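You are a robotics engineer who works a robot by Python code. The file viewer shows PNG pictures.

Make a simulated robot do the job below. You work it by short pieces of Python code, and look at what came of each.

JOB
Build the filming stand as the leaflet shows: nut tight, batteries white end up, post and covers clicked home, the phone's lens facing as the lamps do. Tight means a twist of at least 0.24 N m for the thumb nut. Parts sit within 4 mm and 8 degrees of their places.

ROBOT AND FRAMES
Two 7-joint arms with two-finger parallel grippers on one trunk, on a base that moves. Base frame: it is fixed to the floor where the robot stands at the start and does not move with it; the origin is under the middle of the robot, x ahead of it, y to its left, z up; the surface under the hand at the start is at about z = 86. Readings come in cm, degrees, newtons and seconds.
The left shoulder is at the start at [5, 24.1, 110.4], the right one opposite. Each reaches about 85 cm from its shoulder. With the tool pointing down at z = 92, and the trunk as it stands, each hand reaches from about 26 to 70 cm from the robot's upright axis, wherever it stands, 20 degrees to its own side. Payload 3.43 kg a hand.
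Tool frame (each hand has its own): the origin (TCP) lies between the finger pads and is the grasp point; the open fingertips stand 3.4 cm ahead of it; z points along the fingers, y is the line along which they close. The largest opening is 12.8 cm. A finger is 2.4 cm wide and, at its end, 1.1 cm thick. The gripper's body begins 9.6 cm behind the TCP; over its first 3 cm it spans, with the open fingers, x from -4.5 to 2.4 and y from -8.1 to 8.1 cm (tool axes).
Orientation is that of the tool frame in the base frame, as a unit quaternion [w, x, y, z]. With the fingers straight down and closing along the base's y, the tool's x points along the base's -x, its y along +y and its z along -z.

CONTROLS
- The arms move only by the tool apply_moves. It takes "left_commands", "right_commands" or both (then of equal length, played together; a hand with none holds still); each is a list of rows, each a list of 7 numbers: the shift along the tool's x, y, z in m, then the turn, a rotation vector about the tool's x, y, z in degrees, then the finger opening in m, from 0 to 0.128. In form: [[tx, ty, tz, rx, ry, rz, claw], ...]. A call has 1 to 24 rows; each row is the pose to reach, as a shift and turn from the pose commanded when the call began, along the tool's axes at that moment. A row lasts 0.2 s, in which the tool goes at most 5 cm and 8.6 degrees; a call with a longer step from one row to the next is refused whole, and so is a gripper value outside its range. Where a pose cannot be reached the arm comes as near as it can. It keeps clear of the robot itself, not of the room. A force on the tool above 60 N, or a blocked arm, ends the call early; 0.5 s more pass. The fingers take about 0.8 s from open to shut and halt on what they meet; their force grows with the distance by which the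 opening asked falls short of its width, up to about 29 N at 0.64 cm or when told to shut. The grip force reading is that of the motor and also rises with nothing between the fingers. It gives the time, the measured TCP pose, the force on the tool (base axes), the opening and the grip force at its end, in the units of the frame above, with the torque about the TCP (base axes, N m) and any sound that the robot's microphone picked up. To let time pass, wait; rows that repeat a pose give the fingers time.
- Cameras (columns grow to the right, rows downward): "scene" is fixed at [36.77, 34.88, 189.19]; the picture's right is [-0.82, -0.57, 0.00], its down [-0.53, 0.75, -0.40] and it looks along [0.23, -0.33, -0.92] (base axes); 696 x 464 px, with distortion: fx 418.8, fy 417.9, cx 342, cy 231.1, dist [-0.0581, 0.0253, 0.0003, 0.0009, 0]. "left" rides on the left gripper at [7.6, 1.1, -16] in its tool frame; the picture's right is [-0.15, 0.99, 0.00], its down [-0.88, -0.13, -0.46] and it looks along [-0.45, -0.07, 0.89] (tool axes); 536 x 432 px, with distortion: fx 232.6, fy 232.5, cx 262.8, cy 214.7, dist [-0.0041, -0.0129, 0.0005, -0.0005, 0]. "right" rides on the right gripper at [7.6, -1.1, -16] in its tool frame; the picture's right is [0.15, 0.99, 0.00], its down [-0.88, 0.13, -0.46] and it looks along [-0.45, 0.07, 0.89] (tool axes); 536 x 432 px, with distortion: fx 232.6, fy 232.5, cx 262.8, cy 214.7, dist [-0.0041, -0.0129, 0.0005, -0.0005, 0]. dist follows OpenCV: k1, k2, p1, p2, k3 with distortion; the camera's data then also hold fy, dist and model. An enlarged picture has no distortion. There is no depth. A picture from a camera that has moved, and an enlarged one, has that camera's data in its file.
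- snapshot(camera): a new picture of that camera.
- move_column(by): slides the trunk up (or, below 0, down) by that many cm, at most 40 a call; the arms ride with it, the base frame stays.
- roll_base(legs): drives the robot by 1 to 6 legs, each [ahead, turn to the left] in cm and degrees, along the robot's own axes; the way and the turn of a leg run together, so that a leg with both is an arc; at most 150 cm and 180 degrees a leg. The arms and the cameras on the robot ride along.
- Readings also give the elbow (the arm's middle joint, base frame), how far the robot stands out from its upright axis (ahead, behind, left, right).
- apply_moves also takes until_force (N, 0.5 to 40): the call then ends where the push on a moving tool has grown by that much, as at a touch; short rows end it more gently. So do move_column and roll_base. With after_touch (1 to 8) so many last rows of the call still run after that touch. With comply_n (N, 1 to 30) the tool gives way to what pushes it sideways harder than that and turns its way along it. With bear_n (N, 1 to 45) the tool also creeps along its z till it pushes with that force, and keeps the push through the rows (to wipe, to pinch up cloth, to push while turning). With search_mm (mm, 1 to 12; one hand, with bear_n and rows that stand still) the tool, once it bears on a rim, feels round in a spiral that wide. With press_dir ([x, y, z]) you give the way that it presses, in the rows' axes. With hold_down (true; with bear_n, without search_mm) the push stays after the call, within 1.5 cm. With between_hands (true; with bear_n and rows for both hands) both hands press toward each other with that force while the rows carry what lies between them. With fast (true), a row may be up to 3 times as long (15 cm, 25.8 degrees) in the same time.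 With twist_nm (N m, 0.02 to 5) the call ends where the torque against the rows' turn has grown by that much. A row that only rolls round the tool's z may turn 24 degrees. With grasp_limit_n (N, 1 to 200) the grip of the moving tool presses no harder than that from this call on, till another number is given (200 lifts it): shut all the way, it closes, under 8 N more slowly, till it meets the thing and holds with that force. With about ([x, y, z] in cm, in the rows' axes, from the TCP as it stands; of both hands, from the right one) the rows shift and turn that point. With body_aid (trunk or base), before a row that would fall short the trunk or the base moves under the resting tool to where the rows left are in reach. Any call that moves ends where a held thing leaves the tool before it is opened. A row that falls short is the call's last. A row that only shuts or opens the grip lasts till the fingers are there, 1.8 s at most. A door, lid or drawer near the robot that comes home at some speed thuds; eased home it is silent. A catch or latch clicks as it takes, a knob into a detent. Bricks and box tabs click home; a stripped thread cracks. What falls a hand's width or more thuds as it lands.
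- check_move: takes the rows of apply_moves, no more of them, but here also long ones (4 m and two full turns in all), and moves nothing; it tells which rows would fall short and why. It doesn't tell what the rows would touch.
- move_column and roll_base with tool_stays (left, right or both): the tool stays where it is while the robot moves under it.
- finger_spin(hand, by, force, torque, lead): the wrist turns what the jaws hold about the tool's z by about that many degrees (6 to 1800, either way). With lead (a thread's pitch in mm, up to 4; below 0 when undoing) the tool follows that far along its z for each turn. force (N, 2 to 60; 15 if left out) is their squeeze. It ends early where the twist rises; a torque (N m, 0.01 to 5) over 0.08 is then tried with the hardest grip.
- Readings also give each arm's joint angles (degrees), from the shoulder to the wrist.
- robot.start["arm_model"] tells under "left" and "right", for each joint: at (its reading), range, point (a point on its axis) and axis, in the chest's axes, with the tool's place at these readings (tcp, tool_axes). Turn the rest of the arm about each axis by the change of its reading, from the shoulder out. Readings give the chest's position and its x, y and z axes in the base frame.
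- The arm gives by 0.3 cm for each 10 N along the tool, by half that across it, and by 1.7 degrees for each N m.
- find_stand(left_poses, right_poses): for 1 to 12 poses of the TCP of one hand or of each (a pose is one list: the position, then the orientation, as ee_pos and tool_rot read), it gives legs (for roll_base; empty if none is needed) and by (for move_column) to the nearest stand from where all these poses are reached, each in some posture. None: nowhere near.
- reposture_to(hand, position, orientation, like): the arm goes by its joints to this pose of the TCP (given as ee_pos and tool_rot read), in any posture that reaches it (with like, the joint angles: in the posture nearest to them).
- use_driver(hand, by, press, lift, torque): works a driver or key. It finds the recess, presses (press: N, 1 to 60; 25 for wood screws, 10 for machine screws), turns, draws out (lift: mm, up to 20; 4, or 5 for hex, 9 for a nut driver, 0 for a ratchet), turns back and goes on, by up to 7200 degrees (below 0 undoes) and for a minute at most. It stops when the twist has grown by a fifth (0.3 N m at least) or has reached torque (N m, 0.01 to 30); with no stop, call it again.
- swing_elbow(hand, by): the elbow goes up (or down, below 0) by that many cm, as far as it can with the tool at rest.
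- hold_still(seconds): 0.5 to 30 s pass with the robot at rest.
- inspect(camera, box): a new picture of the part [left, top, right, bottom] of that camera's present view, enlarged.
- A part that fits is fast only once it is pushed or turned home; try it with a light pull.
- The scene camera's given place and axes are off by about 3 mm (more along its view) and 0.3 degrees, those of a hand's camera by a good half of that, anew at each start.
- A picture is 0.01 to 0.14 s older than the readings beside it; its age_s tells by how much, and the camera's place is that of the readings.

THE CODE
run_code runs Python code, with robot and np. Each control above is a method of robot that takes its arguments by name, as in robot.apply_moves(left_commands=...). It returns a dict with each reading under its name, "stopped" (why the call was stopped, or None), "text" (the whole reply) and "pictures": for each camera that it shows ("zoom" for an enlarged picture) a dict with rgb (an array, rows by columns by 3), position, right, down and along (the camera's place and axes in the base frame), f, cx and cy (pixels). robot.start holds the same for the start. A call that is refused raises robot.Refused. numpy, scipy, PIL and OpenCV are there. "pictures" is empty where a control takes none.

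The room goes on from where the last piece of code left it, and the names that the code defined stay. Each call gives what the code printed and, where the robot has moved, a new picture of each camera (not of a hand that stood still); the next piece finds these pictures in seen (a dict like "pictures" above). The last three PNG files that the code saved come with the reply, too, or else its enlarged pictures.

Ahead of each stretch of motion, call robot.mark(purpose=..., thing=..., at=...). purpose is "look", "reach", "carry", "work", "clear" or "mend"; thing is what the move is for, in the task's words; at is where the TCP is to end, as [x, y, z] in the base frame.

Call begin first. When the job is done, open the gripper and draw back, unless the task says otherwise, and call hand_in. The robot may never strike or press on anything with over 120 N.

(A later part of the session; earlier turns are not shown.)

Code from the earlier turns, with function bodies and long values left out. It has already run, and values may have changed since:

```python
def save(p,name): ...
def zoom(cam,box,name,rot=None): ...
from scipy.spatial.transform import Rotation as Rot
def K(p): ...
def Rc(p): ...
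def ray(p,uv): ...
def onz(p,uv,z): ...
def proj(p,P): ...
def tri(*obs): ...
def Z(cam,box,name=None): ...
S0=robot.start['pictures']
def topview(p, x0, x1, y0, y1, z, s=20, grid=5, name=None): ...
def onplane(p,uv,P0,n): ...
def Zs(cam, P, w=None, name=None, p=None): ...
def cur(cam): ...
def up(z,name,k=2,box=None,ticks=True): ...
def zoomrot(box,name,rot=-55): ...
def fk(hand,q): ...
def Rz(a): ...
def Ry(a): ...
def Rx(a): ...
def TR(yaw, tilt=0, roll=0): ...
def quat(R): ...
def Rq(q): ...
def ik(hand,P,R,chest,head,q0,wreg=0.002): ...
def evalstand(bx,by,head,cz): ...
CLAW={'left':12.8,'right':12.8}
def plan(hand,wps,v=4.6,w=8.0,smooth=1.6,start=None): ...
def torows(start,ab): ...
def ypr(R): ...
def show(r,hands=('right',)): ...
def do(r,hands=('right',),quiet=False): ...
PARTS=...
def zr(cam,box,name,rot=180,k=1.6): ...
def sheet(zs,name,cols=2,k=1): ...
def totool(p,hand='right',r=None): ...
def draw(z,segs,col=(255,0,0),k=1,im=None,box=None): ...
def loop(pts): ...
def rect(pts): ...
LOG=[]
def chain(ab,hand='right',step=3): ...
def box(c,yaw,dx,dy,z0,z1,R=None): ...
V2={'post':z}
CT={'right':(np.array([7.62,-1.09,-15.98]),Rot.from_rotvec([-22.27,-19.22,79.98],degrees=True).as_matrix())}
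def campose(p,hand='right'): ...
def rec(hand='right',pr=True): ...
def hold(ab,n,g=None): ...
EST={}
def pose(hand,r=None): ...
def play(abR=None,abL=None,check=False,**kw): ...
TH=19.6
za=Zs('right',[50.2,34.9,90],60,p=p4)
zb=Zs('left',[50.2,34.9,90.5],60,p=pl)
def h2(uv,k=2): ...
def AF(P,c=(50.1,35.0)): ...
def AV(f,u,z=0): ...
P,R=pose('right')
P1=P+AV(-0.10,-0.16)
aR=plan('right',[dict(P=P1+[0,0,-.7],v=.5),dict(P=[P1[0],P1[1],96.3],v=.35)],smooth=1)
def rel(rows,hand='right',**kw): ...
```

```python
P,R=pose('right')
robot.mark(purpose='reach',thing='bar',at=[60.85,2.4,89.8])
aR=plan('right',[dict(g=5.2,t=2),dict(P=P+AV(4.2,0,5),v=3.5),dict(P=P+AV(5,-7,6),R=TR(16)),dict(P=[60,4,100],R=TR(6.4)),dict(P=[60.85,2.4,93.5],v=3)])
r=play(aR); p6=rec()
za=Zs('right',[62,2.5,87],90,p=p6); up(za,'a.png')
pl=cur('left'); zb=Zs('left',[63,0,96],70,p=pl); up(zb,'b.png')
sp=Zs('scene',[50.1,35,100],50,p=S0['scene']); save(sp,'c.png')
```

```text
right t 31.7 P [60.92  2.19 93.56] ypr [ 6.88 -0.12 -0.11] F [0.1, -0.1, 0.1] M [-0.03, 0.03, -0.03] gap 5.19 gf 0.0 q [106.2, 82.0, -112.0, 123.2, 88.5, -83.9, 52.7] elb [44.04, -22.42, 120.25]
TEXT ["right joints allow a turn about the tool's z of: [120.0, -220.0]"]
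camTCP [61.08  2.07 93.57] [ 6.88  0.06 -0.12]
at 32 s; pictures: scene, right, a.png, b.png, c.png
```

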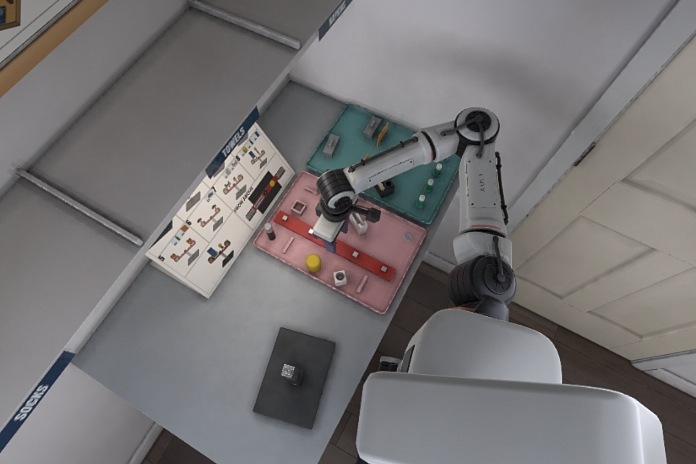

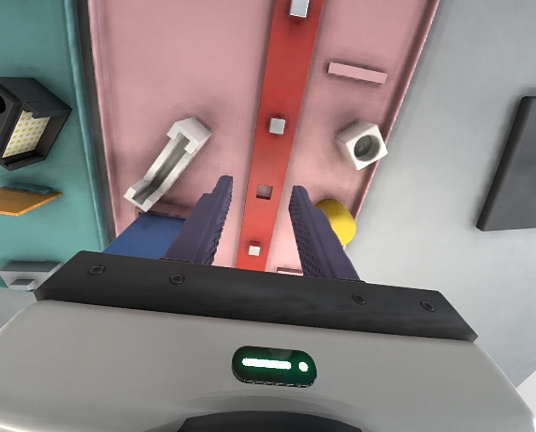

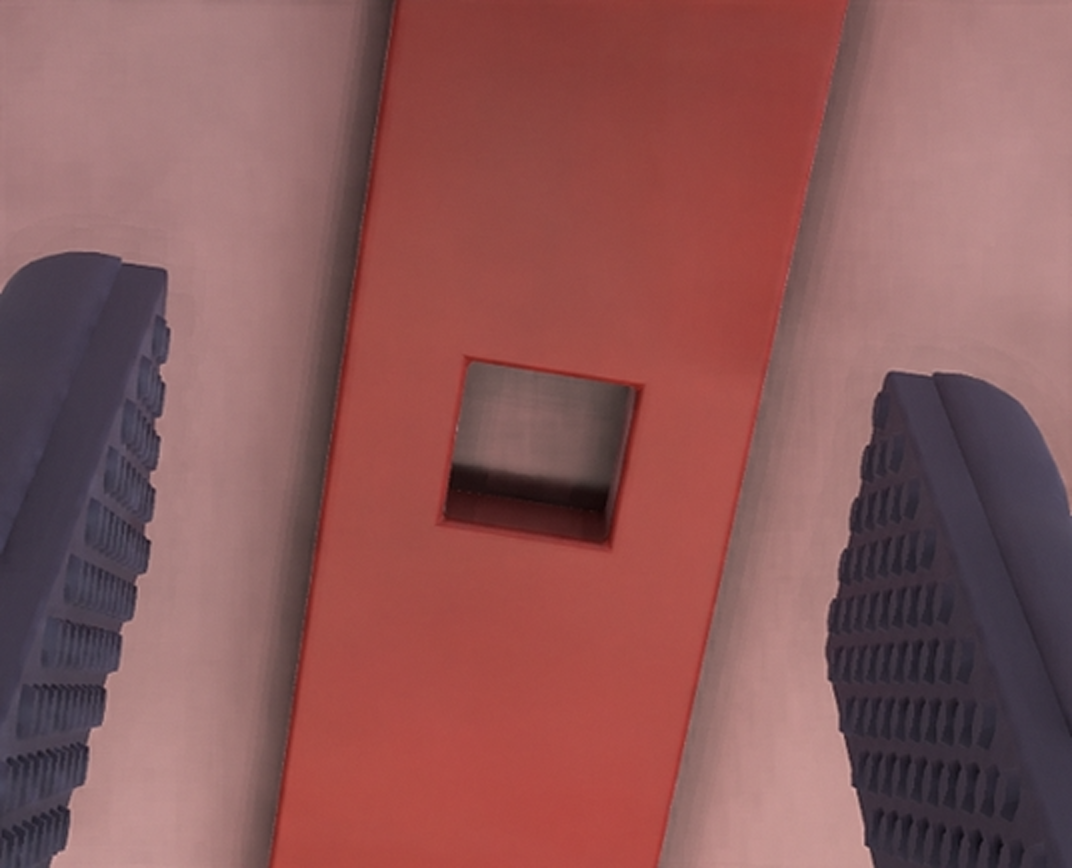

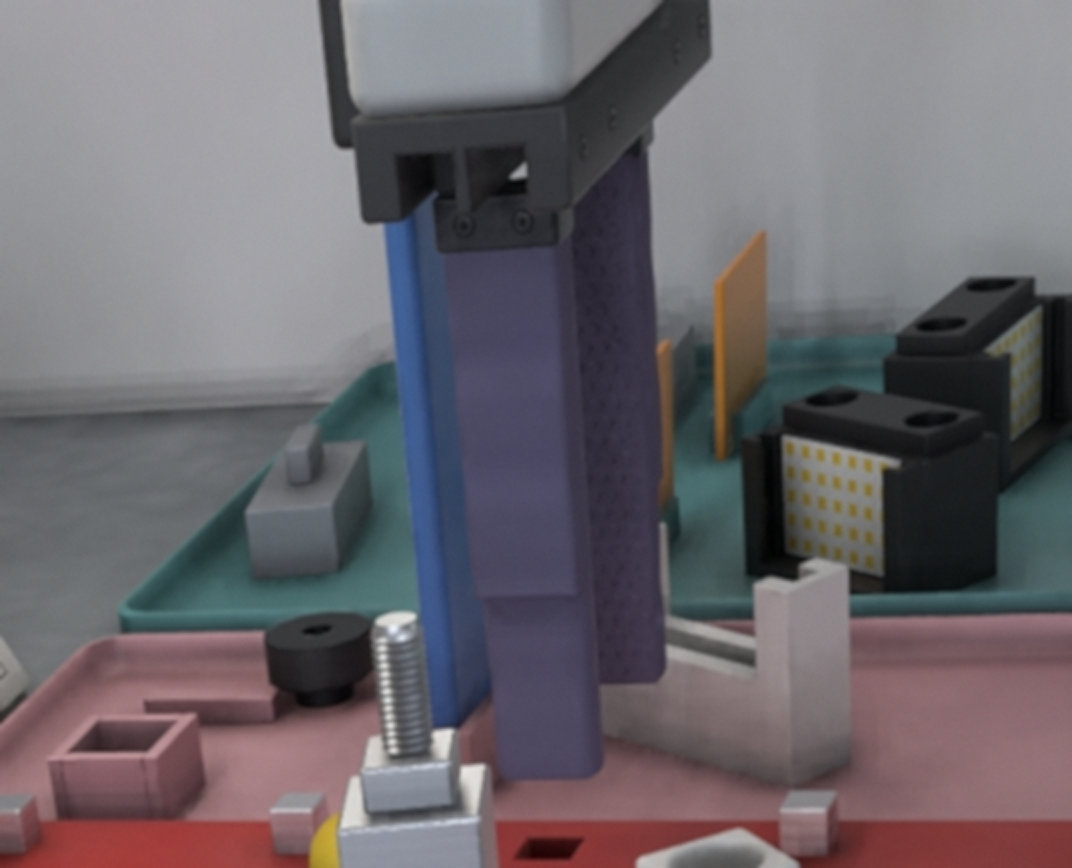

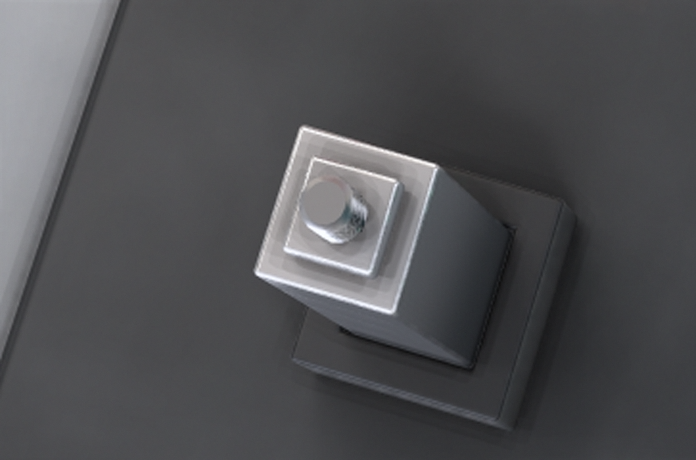

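```python
hp=[h2(a) for a in [(465,356),(645,384),(612,548),(437,523)]]
print(rect([onz(za,a,86.9) for a in hp]))
print(tri((za,tuple(np.mean(hp,0))),(V2['hole'],(242.5,216))), tri((za,tuple(np.mean(hp,0))),(zb,h2((549,848)))))
e=[onz(za,h2(a),86.9) for a in [(397,0),(273,866),(846,0),(658,866)]]
print(np.round(e,2),np.degrees(np.arctan2(*(e[1]-e[0])[1::-1])),np.degrees(np.arctan2(*(e[3]-e[2])[1::-1])))
V6={k:Zs('right',PARTS[k],p=p6) for k in ('cradle','mich','bar1','foam','lampB','filt1')}
print('stud top',tri((zb,h2((396,622))),(sp,(323,203))))
print('shoulder',rect([onz(sp,a,101.25) for a in [(303,126),(440,165),(395,313),(254,273)]]))
```

```text
(array([62.21,  2.57, 86.9 ]), array([1.58, 1.57, 1.58, 1.58]), array([6. , 5.6, 6.5, 5.7]), 5.96)
(array([62.06,  2.49, 87.22]), [0.04, 0.04]) (array([62.17,  2.56, 86.96]), [0.0, 0.0])
[[58.71  0.4  86.9 ]
 [66.89  1.25 86.9 ]
 [57.75  3.92 86.9 ]
 [65.93  4.76 86.9 ]] 5.896442265704961 5.865026819606303
stud top (array([ 50.09,  35.  , 103.92]), [0.05, 0.05])
shoulder (array([ 50.02,  34.95, 101.25]), array([2.13, 2.15, 2.17, 2.15]), array([20. , 19.7, 20.2, 18.7]), 19.65)
at 32 s; pictures: 184_zoom.png, 185_zoom.png, 186_zoom.png
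```

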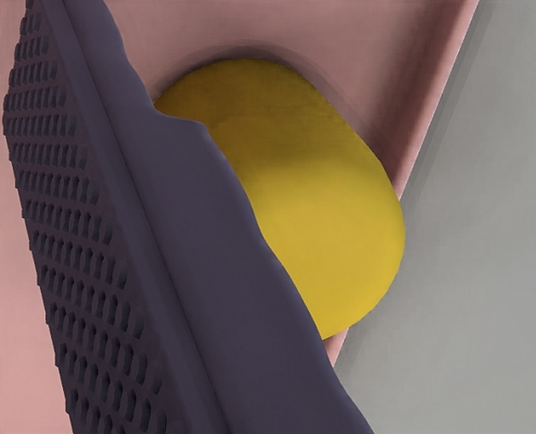

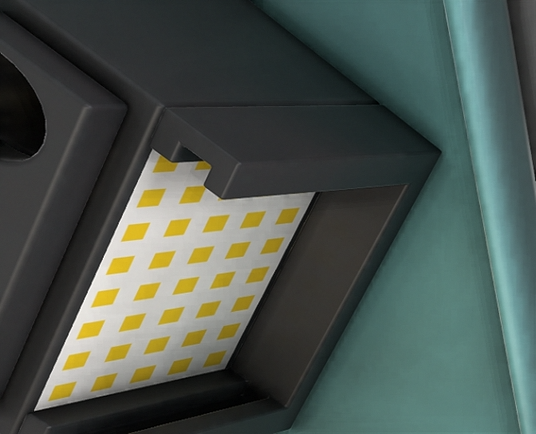

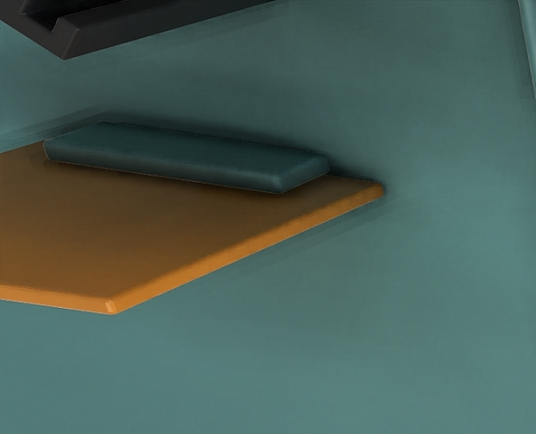

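```python
EST.pop('right',None)
G=np.array([61.35,2.47])
aR=plan('right',[dict(P=[*G,90.5],R=TR(5.9),v=1.2),dict(P=[*G,89.3],v=.15)],smooth=1)
r=play(aR,until_force=2.5); p7=rec()
```

```text
right t 35.0 P [61.45  2.82 89.83] ypr [ 5.96 -0.34  0.13] F [-0.1, 0.3, 0.2] M [0.0, -0.02, 0.03] gap 5.2 gf 0.2 q [100.9, 79.6, -114.0, 121.3, 85.0, -77.6, 54.6] elb [45.42, -21.87, 119.92]
STOPPED stopped in row 11 (right hand): the force on the tool changed by as much as was asked; the commanded pose now lies on the row's line, as far along as the tool got
TEXT ["right joints allow a turn about the tool's z of: [110.0, -220.0]", "stopped in row 11 (right hand): the force on the tool changed by as much as was asked; the commanded pose now lies on the row's line, as far along as the tool got"]
camTCP [61.45  2.77 89.8 ] [ 5.9  -0.25  0.18]
at 35 s; pictures: scene, right
```

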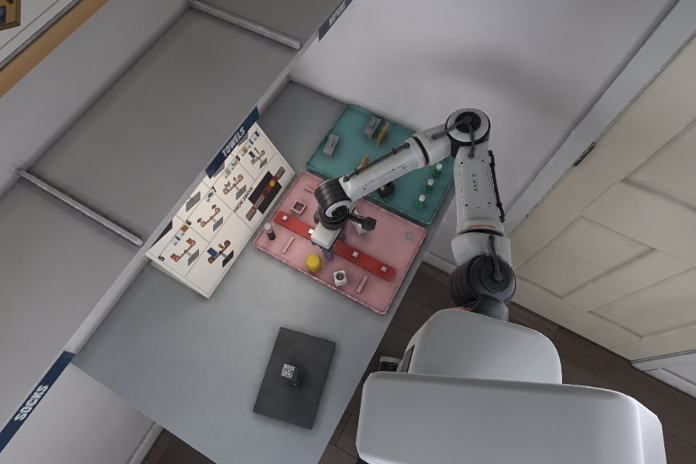

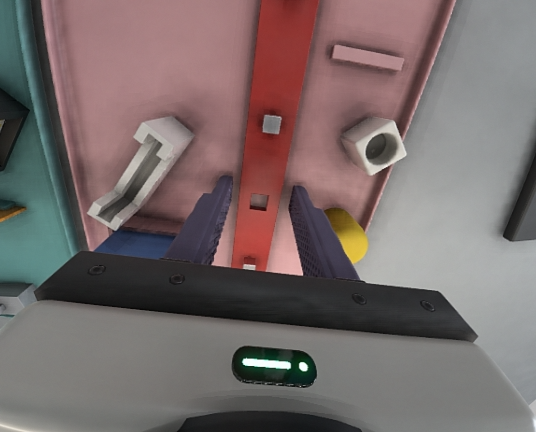

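```python
za=Zs('right',[62,2.5,87],90,p=p7); up(za,'a.png')
```

```text
at 35 s; pictures: a.png
```

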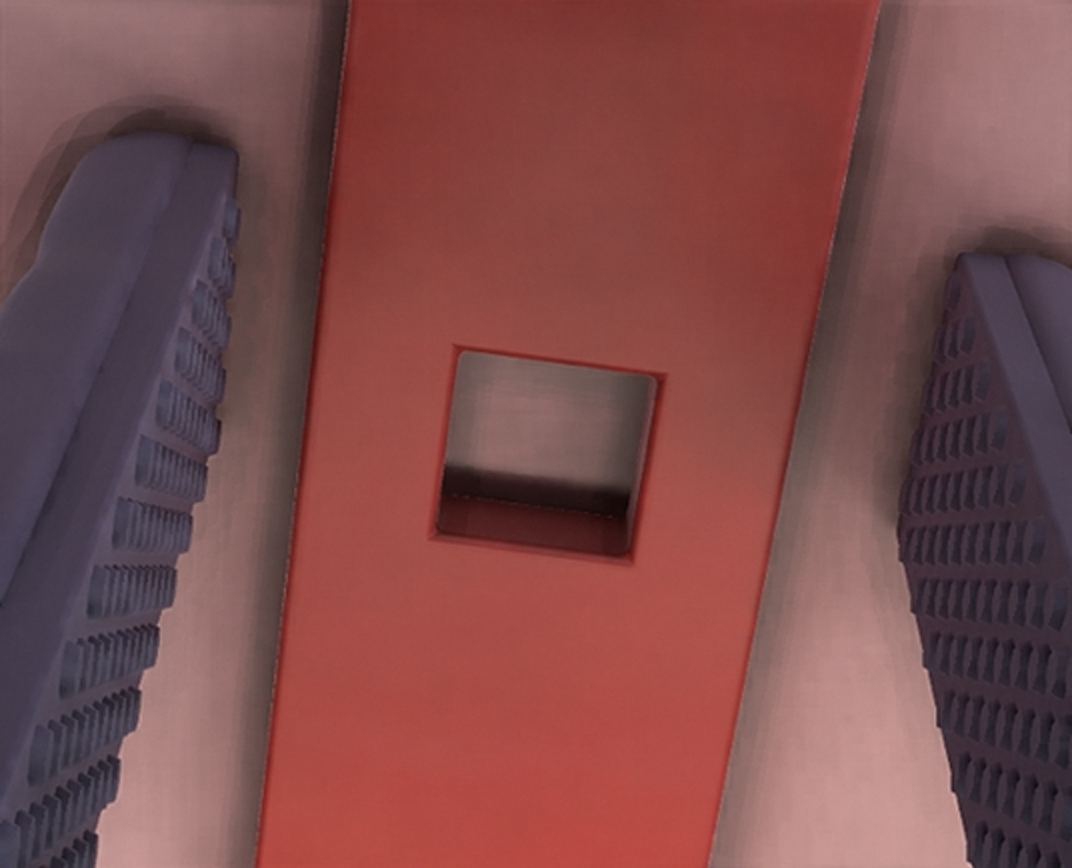

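```python
hp=[h2(a) for a in [(454,345),(668,374),(634,565),(429,540)]]
print(rect([onz(za,a,87.0) for a in hp]))
def intool(z,uv,tz,p=None):
    P,R=campose(z); q=dict(z); q['position']=R.T@(np.array(z['position'])-P)
    for k in ('right','down','along'): q[k]=R.T@np.array(z[k])
    return onz(q,uv,tz)
print(rect([intool(za,a,2.8) for a in hp]))
print([intool(za,h2(a),3.4).round(2) for a in [(238,150),(958,254),(897,530)]])
for h,P,R,cp,cR in LOG: print((R.T@(cp-P)).round(3), Rot.from_matrix(R.T@cR).as_rotvec(degrees=True).round(2))
```

```text
(array([62.16,  2.64, 87.  ]), array([1.58, 1.57, 1.56, 1.59]), array([5.9, 5.6, 6.5, 6.2]), 6.04)
(array([-0.71, -0.21,  2.8 ]), array([1.58, 1.58, 1.56, 1.59]), array([-0.1,  0.3, -0.7, -0.3]), -0.18)
[array([ 1.12, -2.74,  3.4 ]), array([1.1, 2.6, 3.4]), array([-1.18,  2.6 ,  3.4 ])]
[  7.712  -1.065 -16.   ] [-22.3  -19.2   80.04]
[  7.706  -1.05  -15.89 ] [-22.31 -19.29  79.94]
[  7.627  -1.049 -15.976] [-22.33 -19.01  80.01]
[  7.482  -1.1   -16.   ] [-22.13 -19.39  79.91]
[  7.482  -1.1   -16.   ] [-22.13 -19.39  79.91]
[  7.767  -1.195 -15.921] [-22.37 -19.19  79.89]
[  7.699  -1.09  -15.93 ] [-22.24 -19.27  80.12]
[  7.636  -1.07  -15.845] [-22.39 -19.06  79.97]
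[  7.672  -1.062 -15.825] [-22.46 -19.2   79.96]
[  7.53   -1.22  -15.962] [-22.39 -19.38  79.95]
[  7.647  -1.145 -15.938] [-22.37 -19.27  80.03]
at 35 s; pictures: none, as the robot has not moved
```

```python
CT['right']=(np.array([7.655,-1.02,-15.98]),CT['right'][1])
d=Rz(5.9)@[0,-.14,.05]
r=rel([(d,4.2),(d,0),(d,0),(d,0)]); p8=rec()
za=Zs('right',[62,2.5,87],90,p=p8); up(za,'a.png')
```

```text
right t 36.2 P [61.33  2.61 89.81] ypr [ 5.85 -0.34  0.13] F [-0.1, -0.3, 0.4] M [0.02, -0.05, 0.02] gap 3.58 gf 29.4 q [100.9, 79.9, -113.9, 121.2, 85.0, -77.7, 54.3] elb [45.1, -22.09, 119.88]
TEXT ["right joints allow a turn about the tool's z of: [110.0, -220.0]"]
camTCP [61.41  2.45 89.65] [ 5.8  -0.25  0.22]
at 36 s; pictures: scene, right, a.png
```

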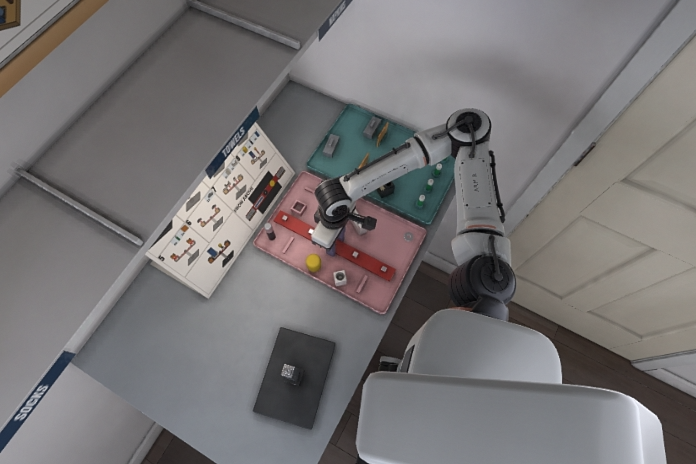

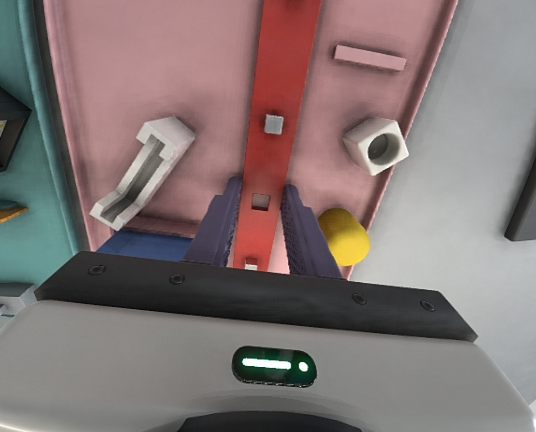

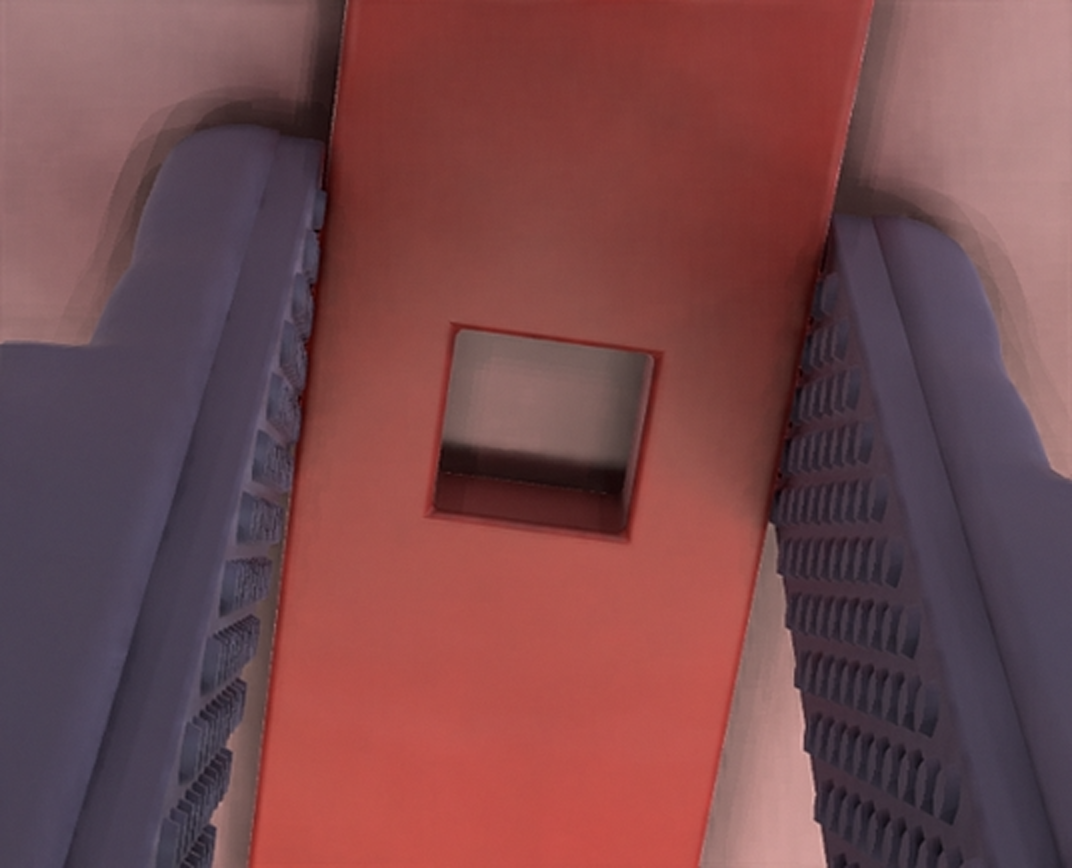

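```python
hp=[h2(a) for a in [(450,322),(663,351),(630,541),(426,517)]]
print(rect([intool(za,a,2.8) for a in hp]))
EST.pop('right',None)
C0=np.array([50.2,34.7,0])
P,R=pose('right')
aR=plan('right',[dict(P=P+[0,0,2],v=1.3),dict(P=P+[-.3,.5,9],R=TR(6),v=3.5),dict(P=[57.5,13,108.6],R=TR(48)),dict(P=C0+AV(0,-.68,108.3),R=TR(TH+90))])
play(aR,check=True)
robot.mark(purpose='carry',thing='bar',at=list(C0+AV(0,-.68,104.7)))
r=play(aR); p9=rec()
za=Zs('right',[50.2,34.7,104],90,p=p9); up(za,'a.png')
pl=cur('left'); zb=Zs('left',[50.2,34.7,103.5],60,p=pl); up(zb,'b.png')
```

```text
(array([-0.65,  0.01,  2.8 ]), array([1.57, 1.57, 1.56, 1.59]), array([-0.1, -0.1, -0.9, -0.7]), -0.46)
19 rows every row is in reach
right t 40.5 P [ 50.57  34.21 108.46] ypr [ 1.0928e+02 -5.0000e-02 -3.2000e-01] F [0.3, -0.5, -2.7] M [0.0, 0.02, 0.01] gap 3.58 gf 29.3 q [111.4, 19.9, -88.3, 108.2, 111.8, -92.1, -1.6] elb [57.71, 4.92, 130.59]
TEXT ["right joints allow a turn about the tool's z of: [210.0, -170.0]"]
camTCP [ 50.51  34.38 108.52] [ 1.0941e+02  7.0000e-02 -2.3000e-01]
at 40 s; pictures: scene, right, a.png, b.png
```

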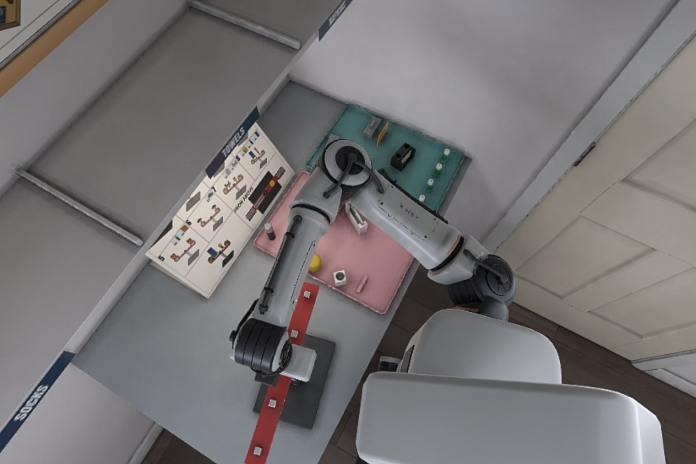

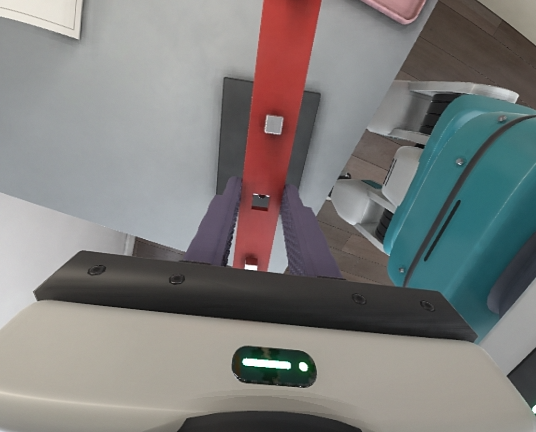

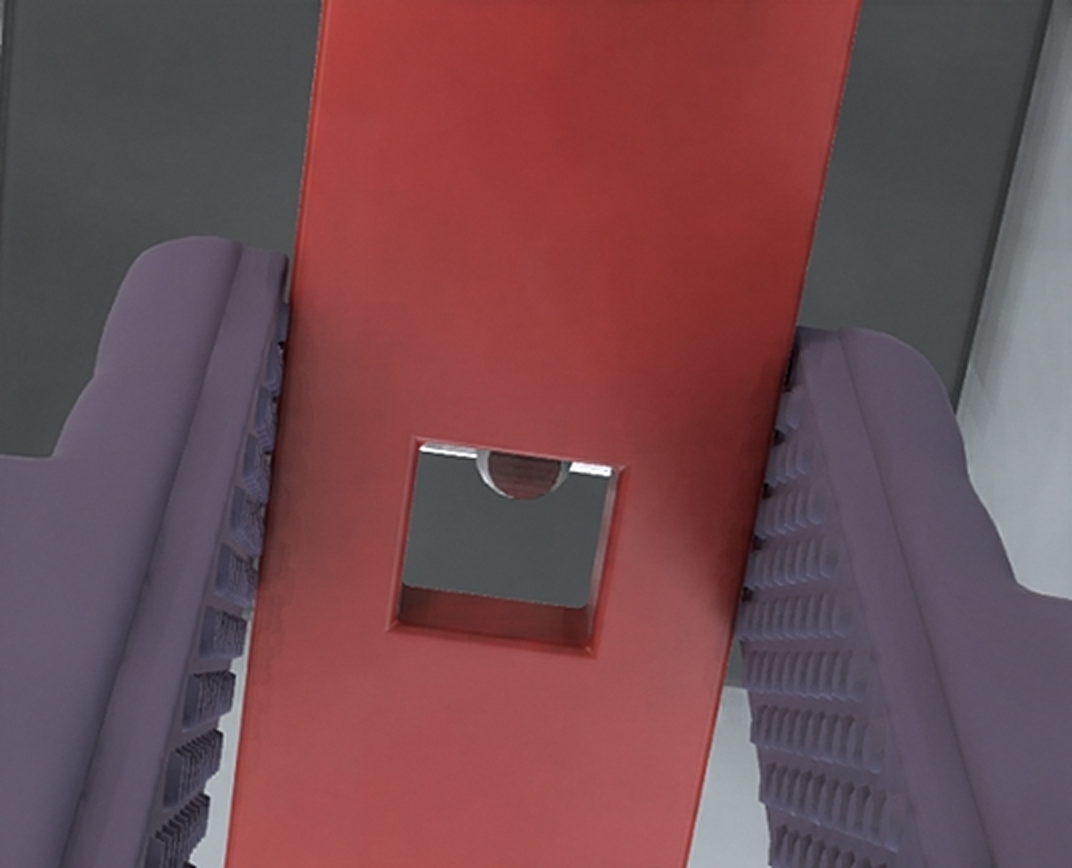

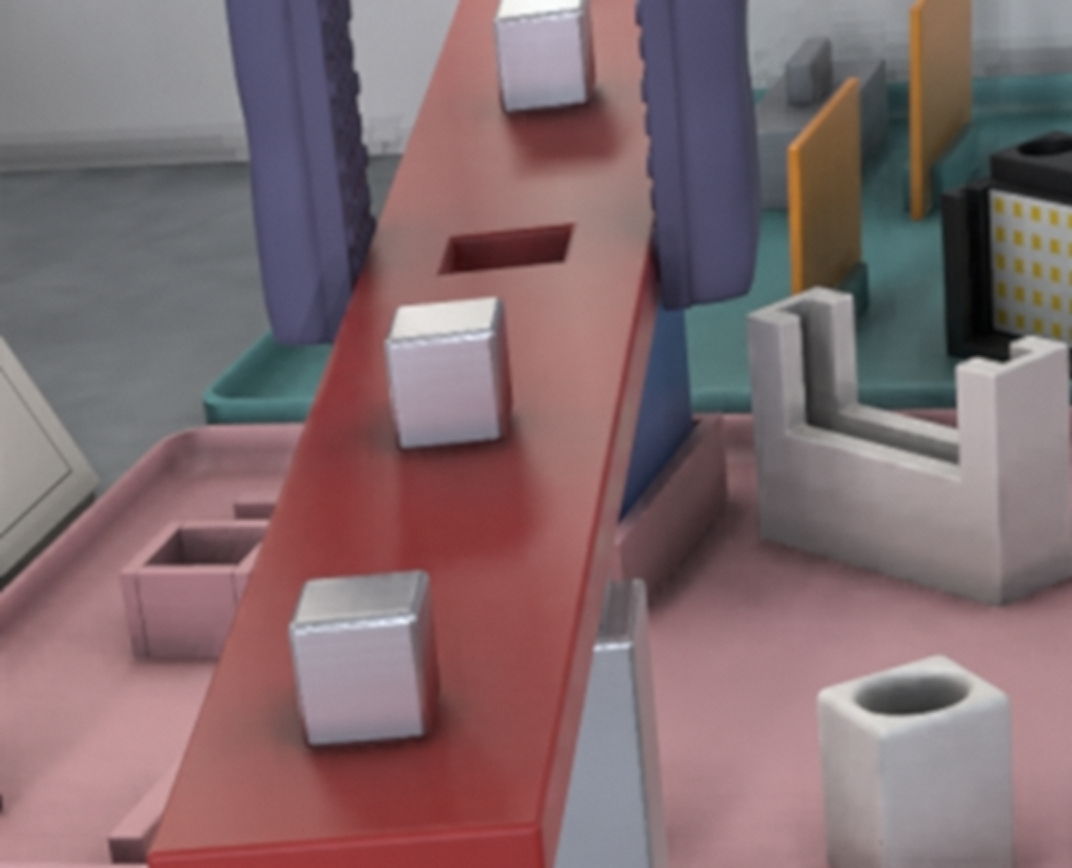

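```python
P,R=pose('right')
hp=[h2(a) for a in [(413,435),(629,465),(597,657),(386,631)]]
hc=np.mean([onz(za,a,P[2]-2.8) for a in hp],0); print('hole',AF(hc),rect([intool(za,a,2.8) for a in hp]))
print('stud',[AF(onz(za,h2(a),103.85)) for a in [(524,455),(476,452),(571,464),(520,500)]])
print('shoulder far edge',[AF(onz(za,h2(a),101.25)) for a in [(430,455),(600,478)]])
print('left cam hole',AF(onz(zb,h2((508,249)),P[2]-2.8)), AF(tri((zb,h2((508,249))),(za,tuple(np.mean(hp,0))))[0]))
print('left cam post FL corner',AF(onz(zb,h2((634,644)),101.25)),AF(onz(zb,h2((643,582)),101.25)))
```

```text
hole [ 1.8000e-01 -5.0000e-02  1.0572e+02] (array([-0.67,  0.  ,  2.8 ]), array([1.59, 1.58, 1.61, 1.6 ]), array([ 0.1, -0.5, -0.6,  0. ]), -0.23)
stud [array([ 7.0000e-02, -6.0000e-02,  1.0385e+02]), array([ 4.5000e-01, -3.0000e-02,  1.0385e+02]), array([-3.2000e-01, -3.0000e-02,  1.0385e+02]), array([4.0000e-02, 3.4000e-01, 1.0385e+02])]
shoulder far edge [array([  0.77,   1.12, 101.25]), array([ -0.78,   1.12, 101.25])]
left cam hole [  0.21  -0.51 105.72] [  0.18  -0.12 105.83]
left cam post FL corner [ -1.03   0.91 101.25] [ -1.03  -1.2  101.25]
at 40 s; pictures: none, as the robot has not moved
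```

```python
np.set_printoptions(suppress=True)
P,R=pose('right'); P1=P+AV(-0.11,0.02)
aR=plan('right',[dict(P=P1+[0,0,-1],v=.7),dict(P=[P1[0],P1[1],105.8],v=.5),dict(P=[P1[0],P1[1],104.3],v=.2)],smooth=1)
r=play(aR,until_force=5); p10=rec()
za=Zs('right',[50.2,34.7,102],70,p=p10); up(za,'a.png')
pl=cur('left'); zb=Zs('left',[50.2,34.7,101.5],60,p=pl); up(zb,'b.png')
```

```text
right t 43.5 P [ 50.38  34.18 104.8 ] ypr [109.38  -0.12  -0.23] F [0.9, -0.3, -2.2] M [0.0, -0.06, 0.04] gap 3.58 gf 28.9 q [108.6, 19.9, -91.6, 110.9, 107.8, -88.4, -0.2] elb [57.96, 5.2, 128.85]
STOPPED stopped in row 12 (right hand): the force on the tool changed by as much as was asked; the commanded pose now lies on the row's line, as far along as the tool got
TEXT ["right joints allow a turn about the tool's z of: [210.0, -170.0]", "stopped in row 12 (right hand): the force on the tool changed by as much as was asked; the commanded pose now lies on the row's line, as far along as the tool got"]
camTCP [ 50.35  34.32 104.67] [109.39  -0.12  -0.22]
at 43 s; pictures: scene, right, a.png, b.png
```

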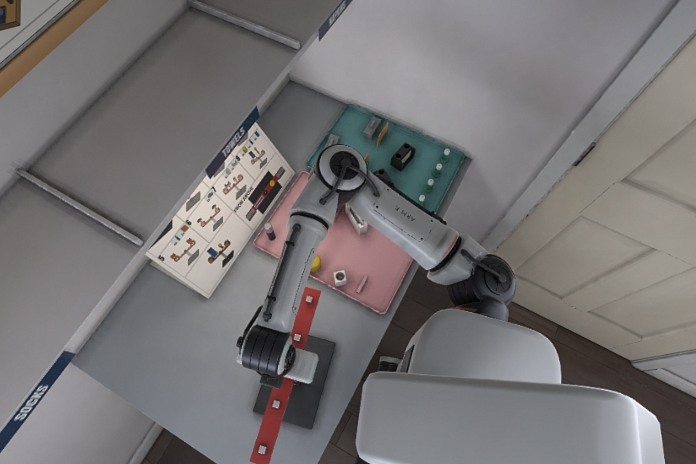

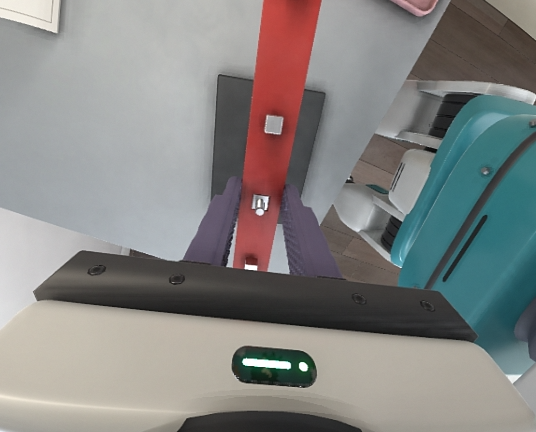

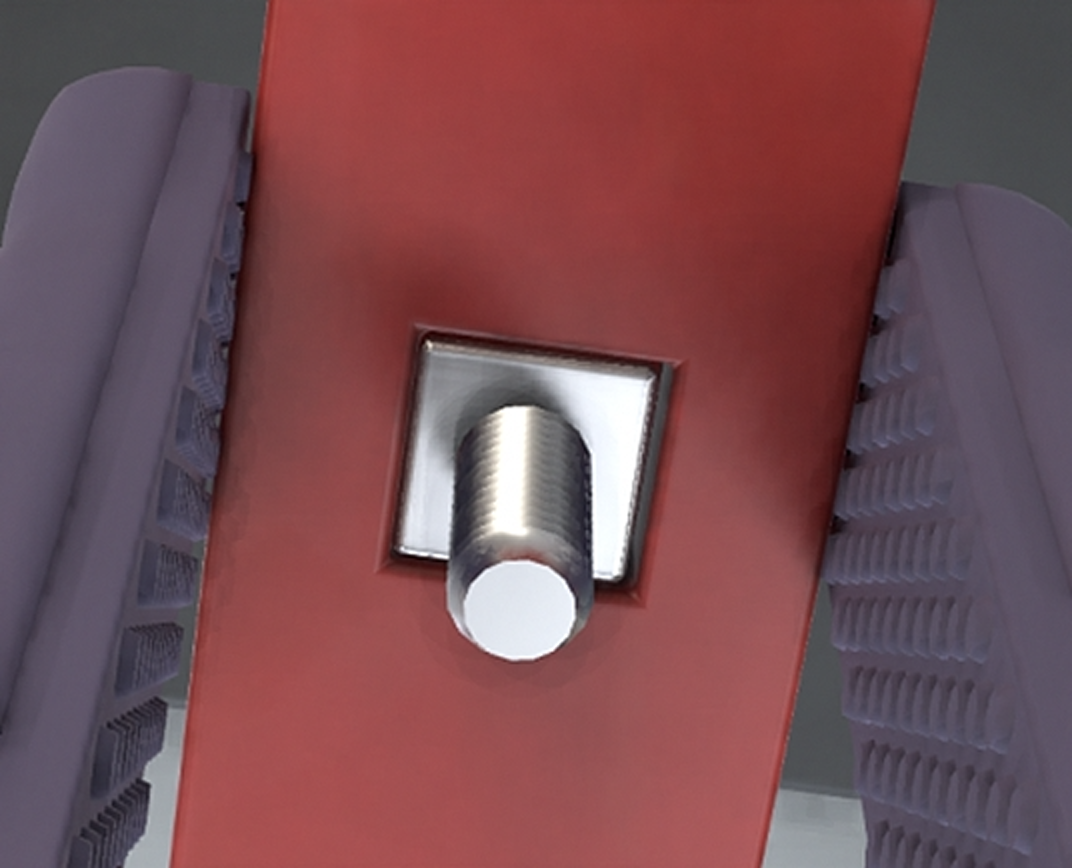

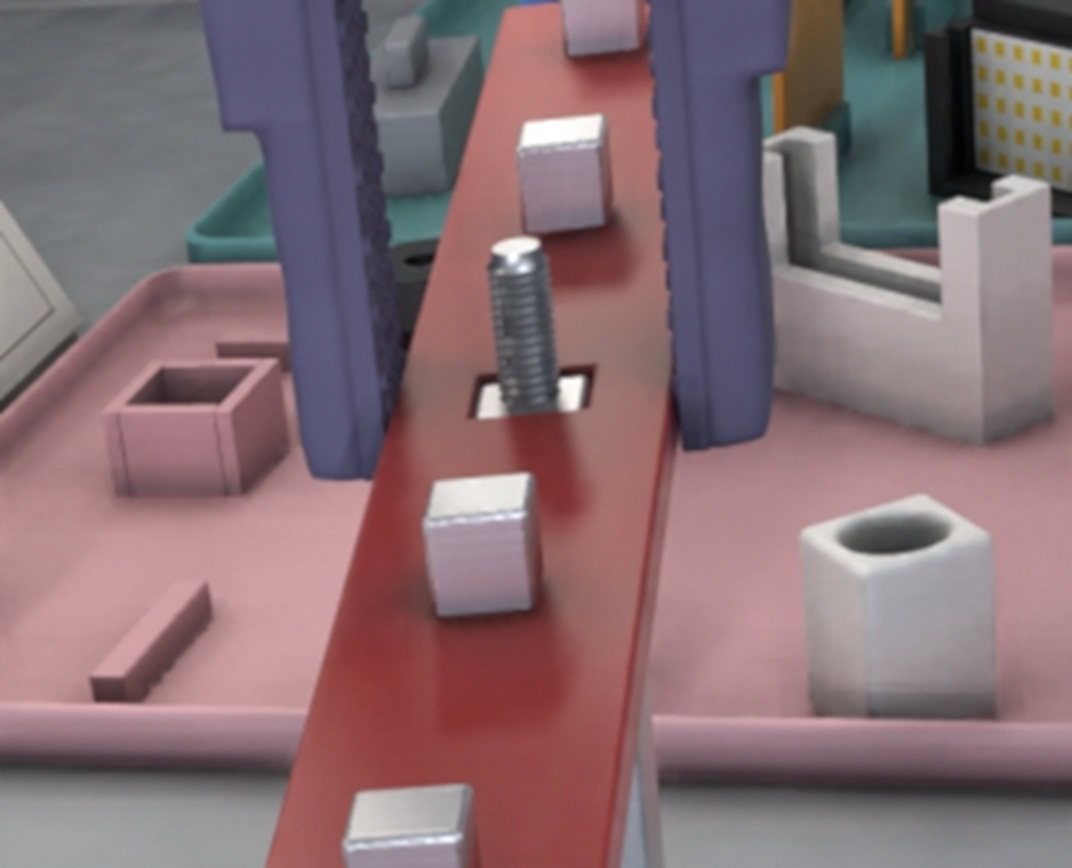

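```python
robot.mark(purpose='work',thing='bar',at=[50.35,34.25,104.7])
r=rel([([0,0,-.35],0),([0,0,-.35],0),([0,0,-.35],0)]); rec()
P,R=pose('right')
aR=plan('right',[dict(P=P+[0,0,.35],g=5,t=2),dict(P=P+[0,0,4.8],v=3),dict(P=[52,15,108],R=TR(65),g=4),dict(P=[48,-7,101],R=TR(15),g=3.6),dict(P=[46.95,-10.95,93],R=TR(6),v=3.5)])
play(aR,check=True); chain(aR)
```

```text
right t 44.1 P [ 50.36  34.17 104.8 ] ypr [109.22   0.04  -0.25] F [1.6, 0.1, 7.2] M [-0.08, 0.02, -0.02] gap 3.58 gf 28.9 q [108.5, 20.0, -91.6, 111.1, 107.7, -88.3, -0.1] elb [57.96, 5.2, 128.85]
TEXT ["right joints allow a turn about the tool's z of: [210.0, -170.0]"]
camTCP [ 50.29  34.35 104.82] [109.35   0.07  -0.25]
20 rows every row is in reach
[ 50.3  34.3 104.9] 0.0 [109.  20. -92. 111. 108. -88.   0.] elb [ 58.   5. 129.] wr [ 50.  34. 128.]
[ 50.3  34.1 108.2] 0.0 [112.  20. -89. 109. 112. -92.  -1.] elb [ 58.   5. 130.] wr [ 50.  34. 132.]
[ 51.1  25.5 108.9] 0.0 [115.  37. -90. 121. 115. -92.  15.] elb [ 57.  -4. 130.] wr [ 51.  26. 132.]
[ 51.8  15.4 107.9] 0.0 [118.  59. -92. 133. 115. -96.  28.] elb [ 52. -14. 128.] wr [ 52.  15. 131.]
[ 50.2   5.1 104.9] 0.0 [ 117.   85.  -93.  143.  111. -102.   37.] elb [ 43. -23. 121.] wr [ 50.   5. 128.]
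[ 48.3  -5.1 101.5] 0.13 [ 115.  113.  -93.  144.  101. -109.   33.] elb [ 30. -26. 115.] wr [ 49.  -5. 125.]
[ 47.1 -10.5  94. ] 0.0 [ 109.  129. -105.  142.   83.  -99.   26.] elb [ 21. -25. 113.] wr [ 47. -10. 118.]
[ 47.  -10.9  93. ] 0.0 [ 108.  130. -107.  141.   81.  -97.   25.] elb [ 20. -25. 113.] wr [ 47. -11. 117.]
at 44 s; pictures: scene
```

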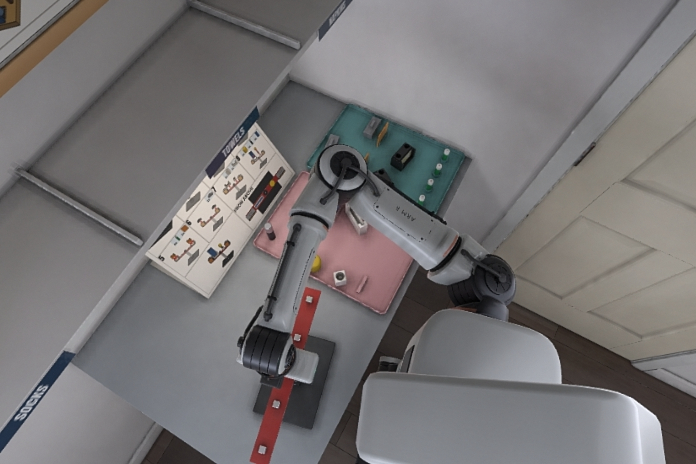

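```python
aR=plan('right',[dict(P=P+[0,0,.35],g=5,t=2),dict(P=P+[0,0,4.8],v=3),dict(P=[54.5,13,108],R=TR(62),g=4),dict(P=[51,-7,100],R=TR(15),g=3.6),dict(P=[46.95,-10.95,93],R=TR(6),v=3.5)])
robot.mark(purpose='reach',thing='washer',at=[46.95,-10.95,89.8])
r=play(aR); p11=rec()
za=Zs('right',[46.9,-10.9,86.5],70,p=p11); up(za,'a.png')
pl=cur('left'); zb=Zs('left',[50.2,34.7,100],130,p=pl); up(zb,'b.png')
```

```text
right t 48.9 P [ 46.98 -11.09  92.69] ypr [ 5.96 -0.11  0.12] F [0.2, -0.7, 0.4] M [0.01, 0.0, 0.01] gap 3.65 gf 0.0 q [100.7, 128.1, -104.1, 140.7, 81.8, -91.7, 25.9] elb [20.78, -25.23, 115.97]
TEXT ["right joints allow a turn about the tool's z of: [150.0, -200.0]"]
camTCP [ 47.06 -11.1   92.68] [ 6.09 -0.14  0.24]
at 49 s; pictures: scene, right, a.png, b.png
```

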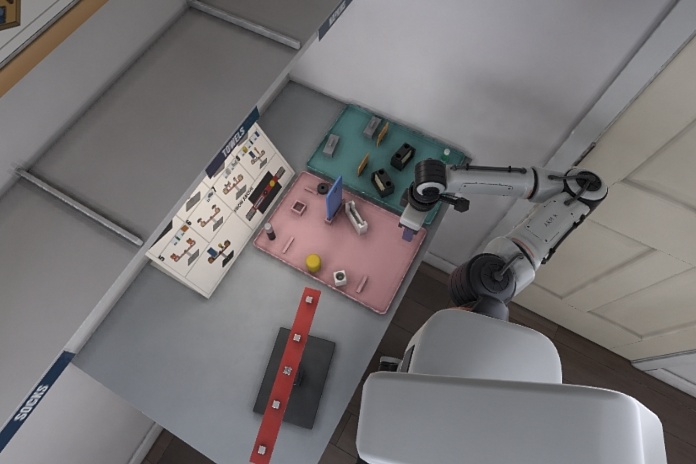

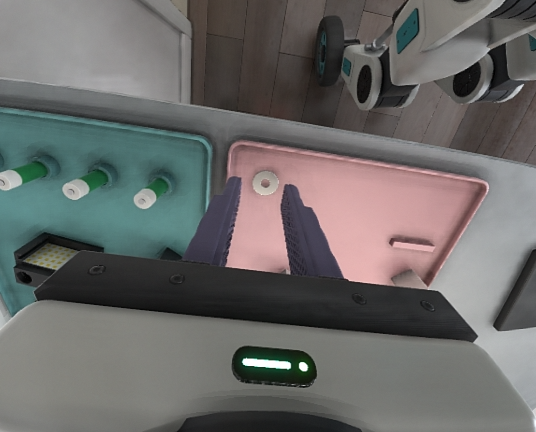

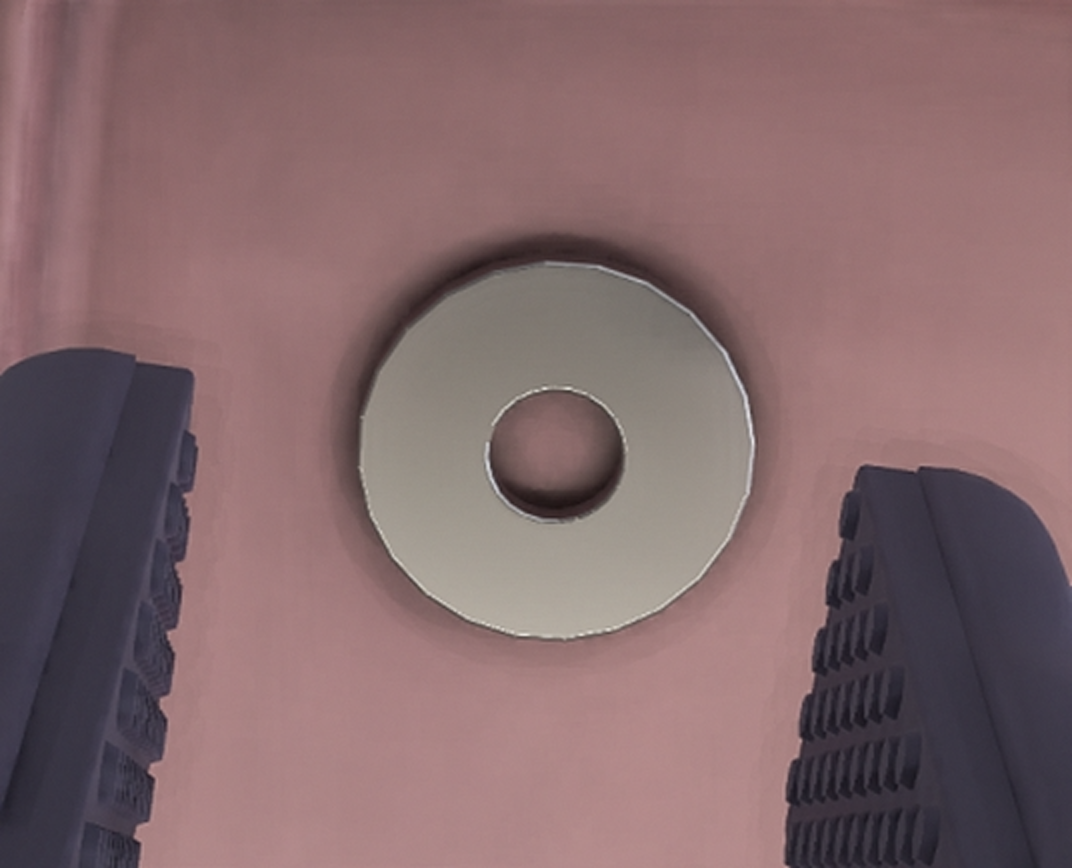

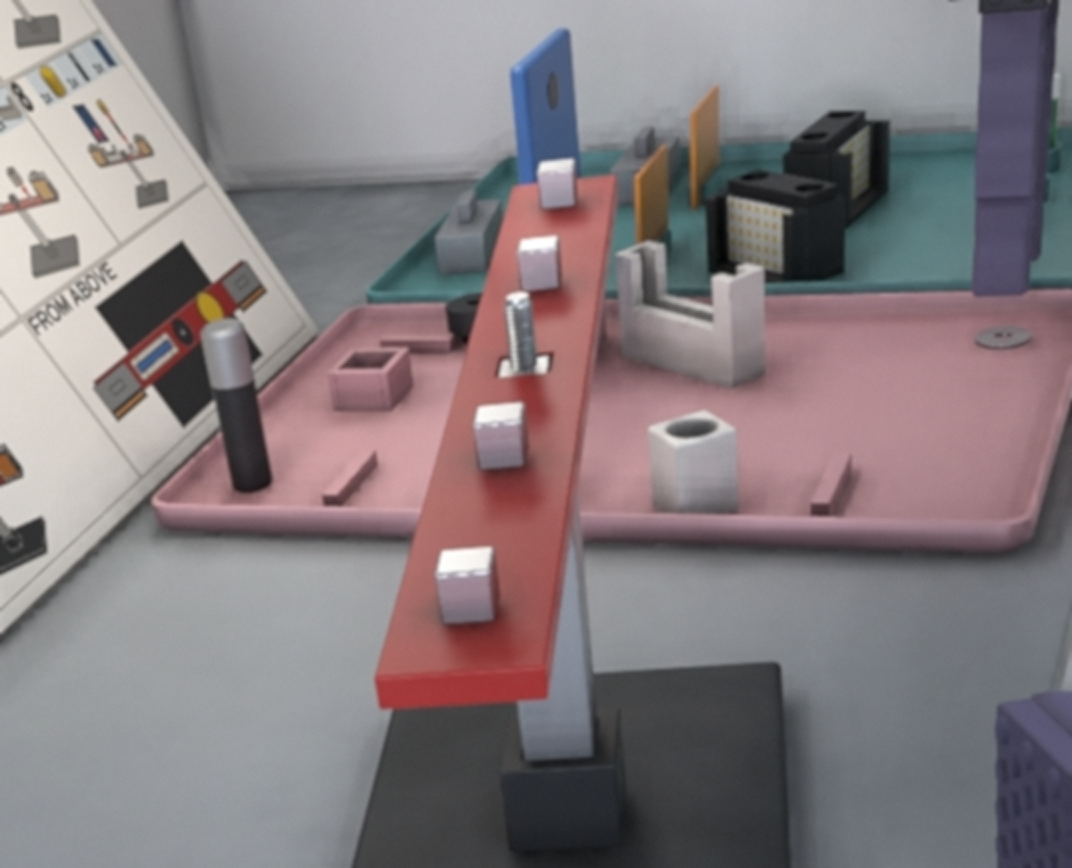

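```python
W=onz(za,h2((556,454)),86.6); print(W,np.linalg.norm(onz(za,h2((360,440)),86.6)-onz(za,h2((754,460)),86.6)),np.linalg.norm(onz(za,h2((486,450)),86.6)-onz(za,h2((627,460)),86.6)))
V11={k:Zs('right',PARTS[k],p=p11) for k in ('bat34','bat12')}
SB=[Zs('scene',C0+AV(0,u,102.4),p=S0['scene']) for u in (-11,0,11)]
aR=plan('right',[dict(P=[W[0],W[1],90.4],R=TR(6),v=1.2),dict(P=[W[0],W[1],89.2],v=.15)],smooth=1)
r=play(aR,until_force=2.5); p12=rec()
za=Zs('right',[46.9,-10.9,86.5],70,p=p12); up(za,'a.png')
```

```text
[ 46.96724682 -10.72671882  86.6       ] 2.5682396090396713 0.9210648779966544
right t 51.7 P [ 46.85 -10.76  89.73] ypr [ 6.07 -0.13 -0.22] F [0.2, 0.6, 0.9] M [0.0, 0.03, -0.01] gap 3.65 gf 0.1 q [98.6, 126.9, -110.4, 140.5, 76.0, -85.7, 27.6] elb [20.73, -25.46, 116.14]
STOPPED stopped in row 9 (right hand): the force on the tool changed by as much as was asked; the commanded pose now lies on the row's line, as far along as the tool got
TEXT ["right joints allow a turn about the tool's z of: [150.0, -200.0]", "stopped in row 9 (right hand): the force on the tool changed by as much as was asked; the commanded pose now lies on the row's line, as far along as the tool got"]
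camTCP [ 47.02 -10.7   89.76] [ 6.21  0.08 -0.3 ]
at 52 s; pictures: scene, right, a.png
```

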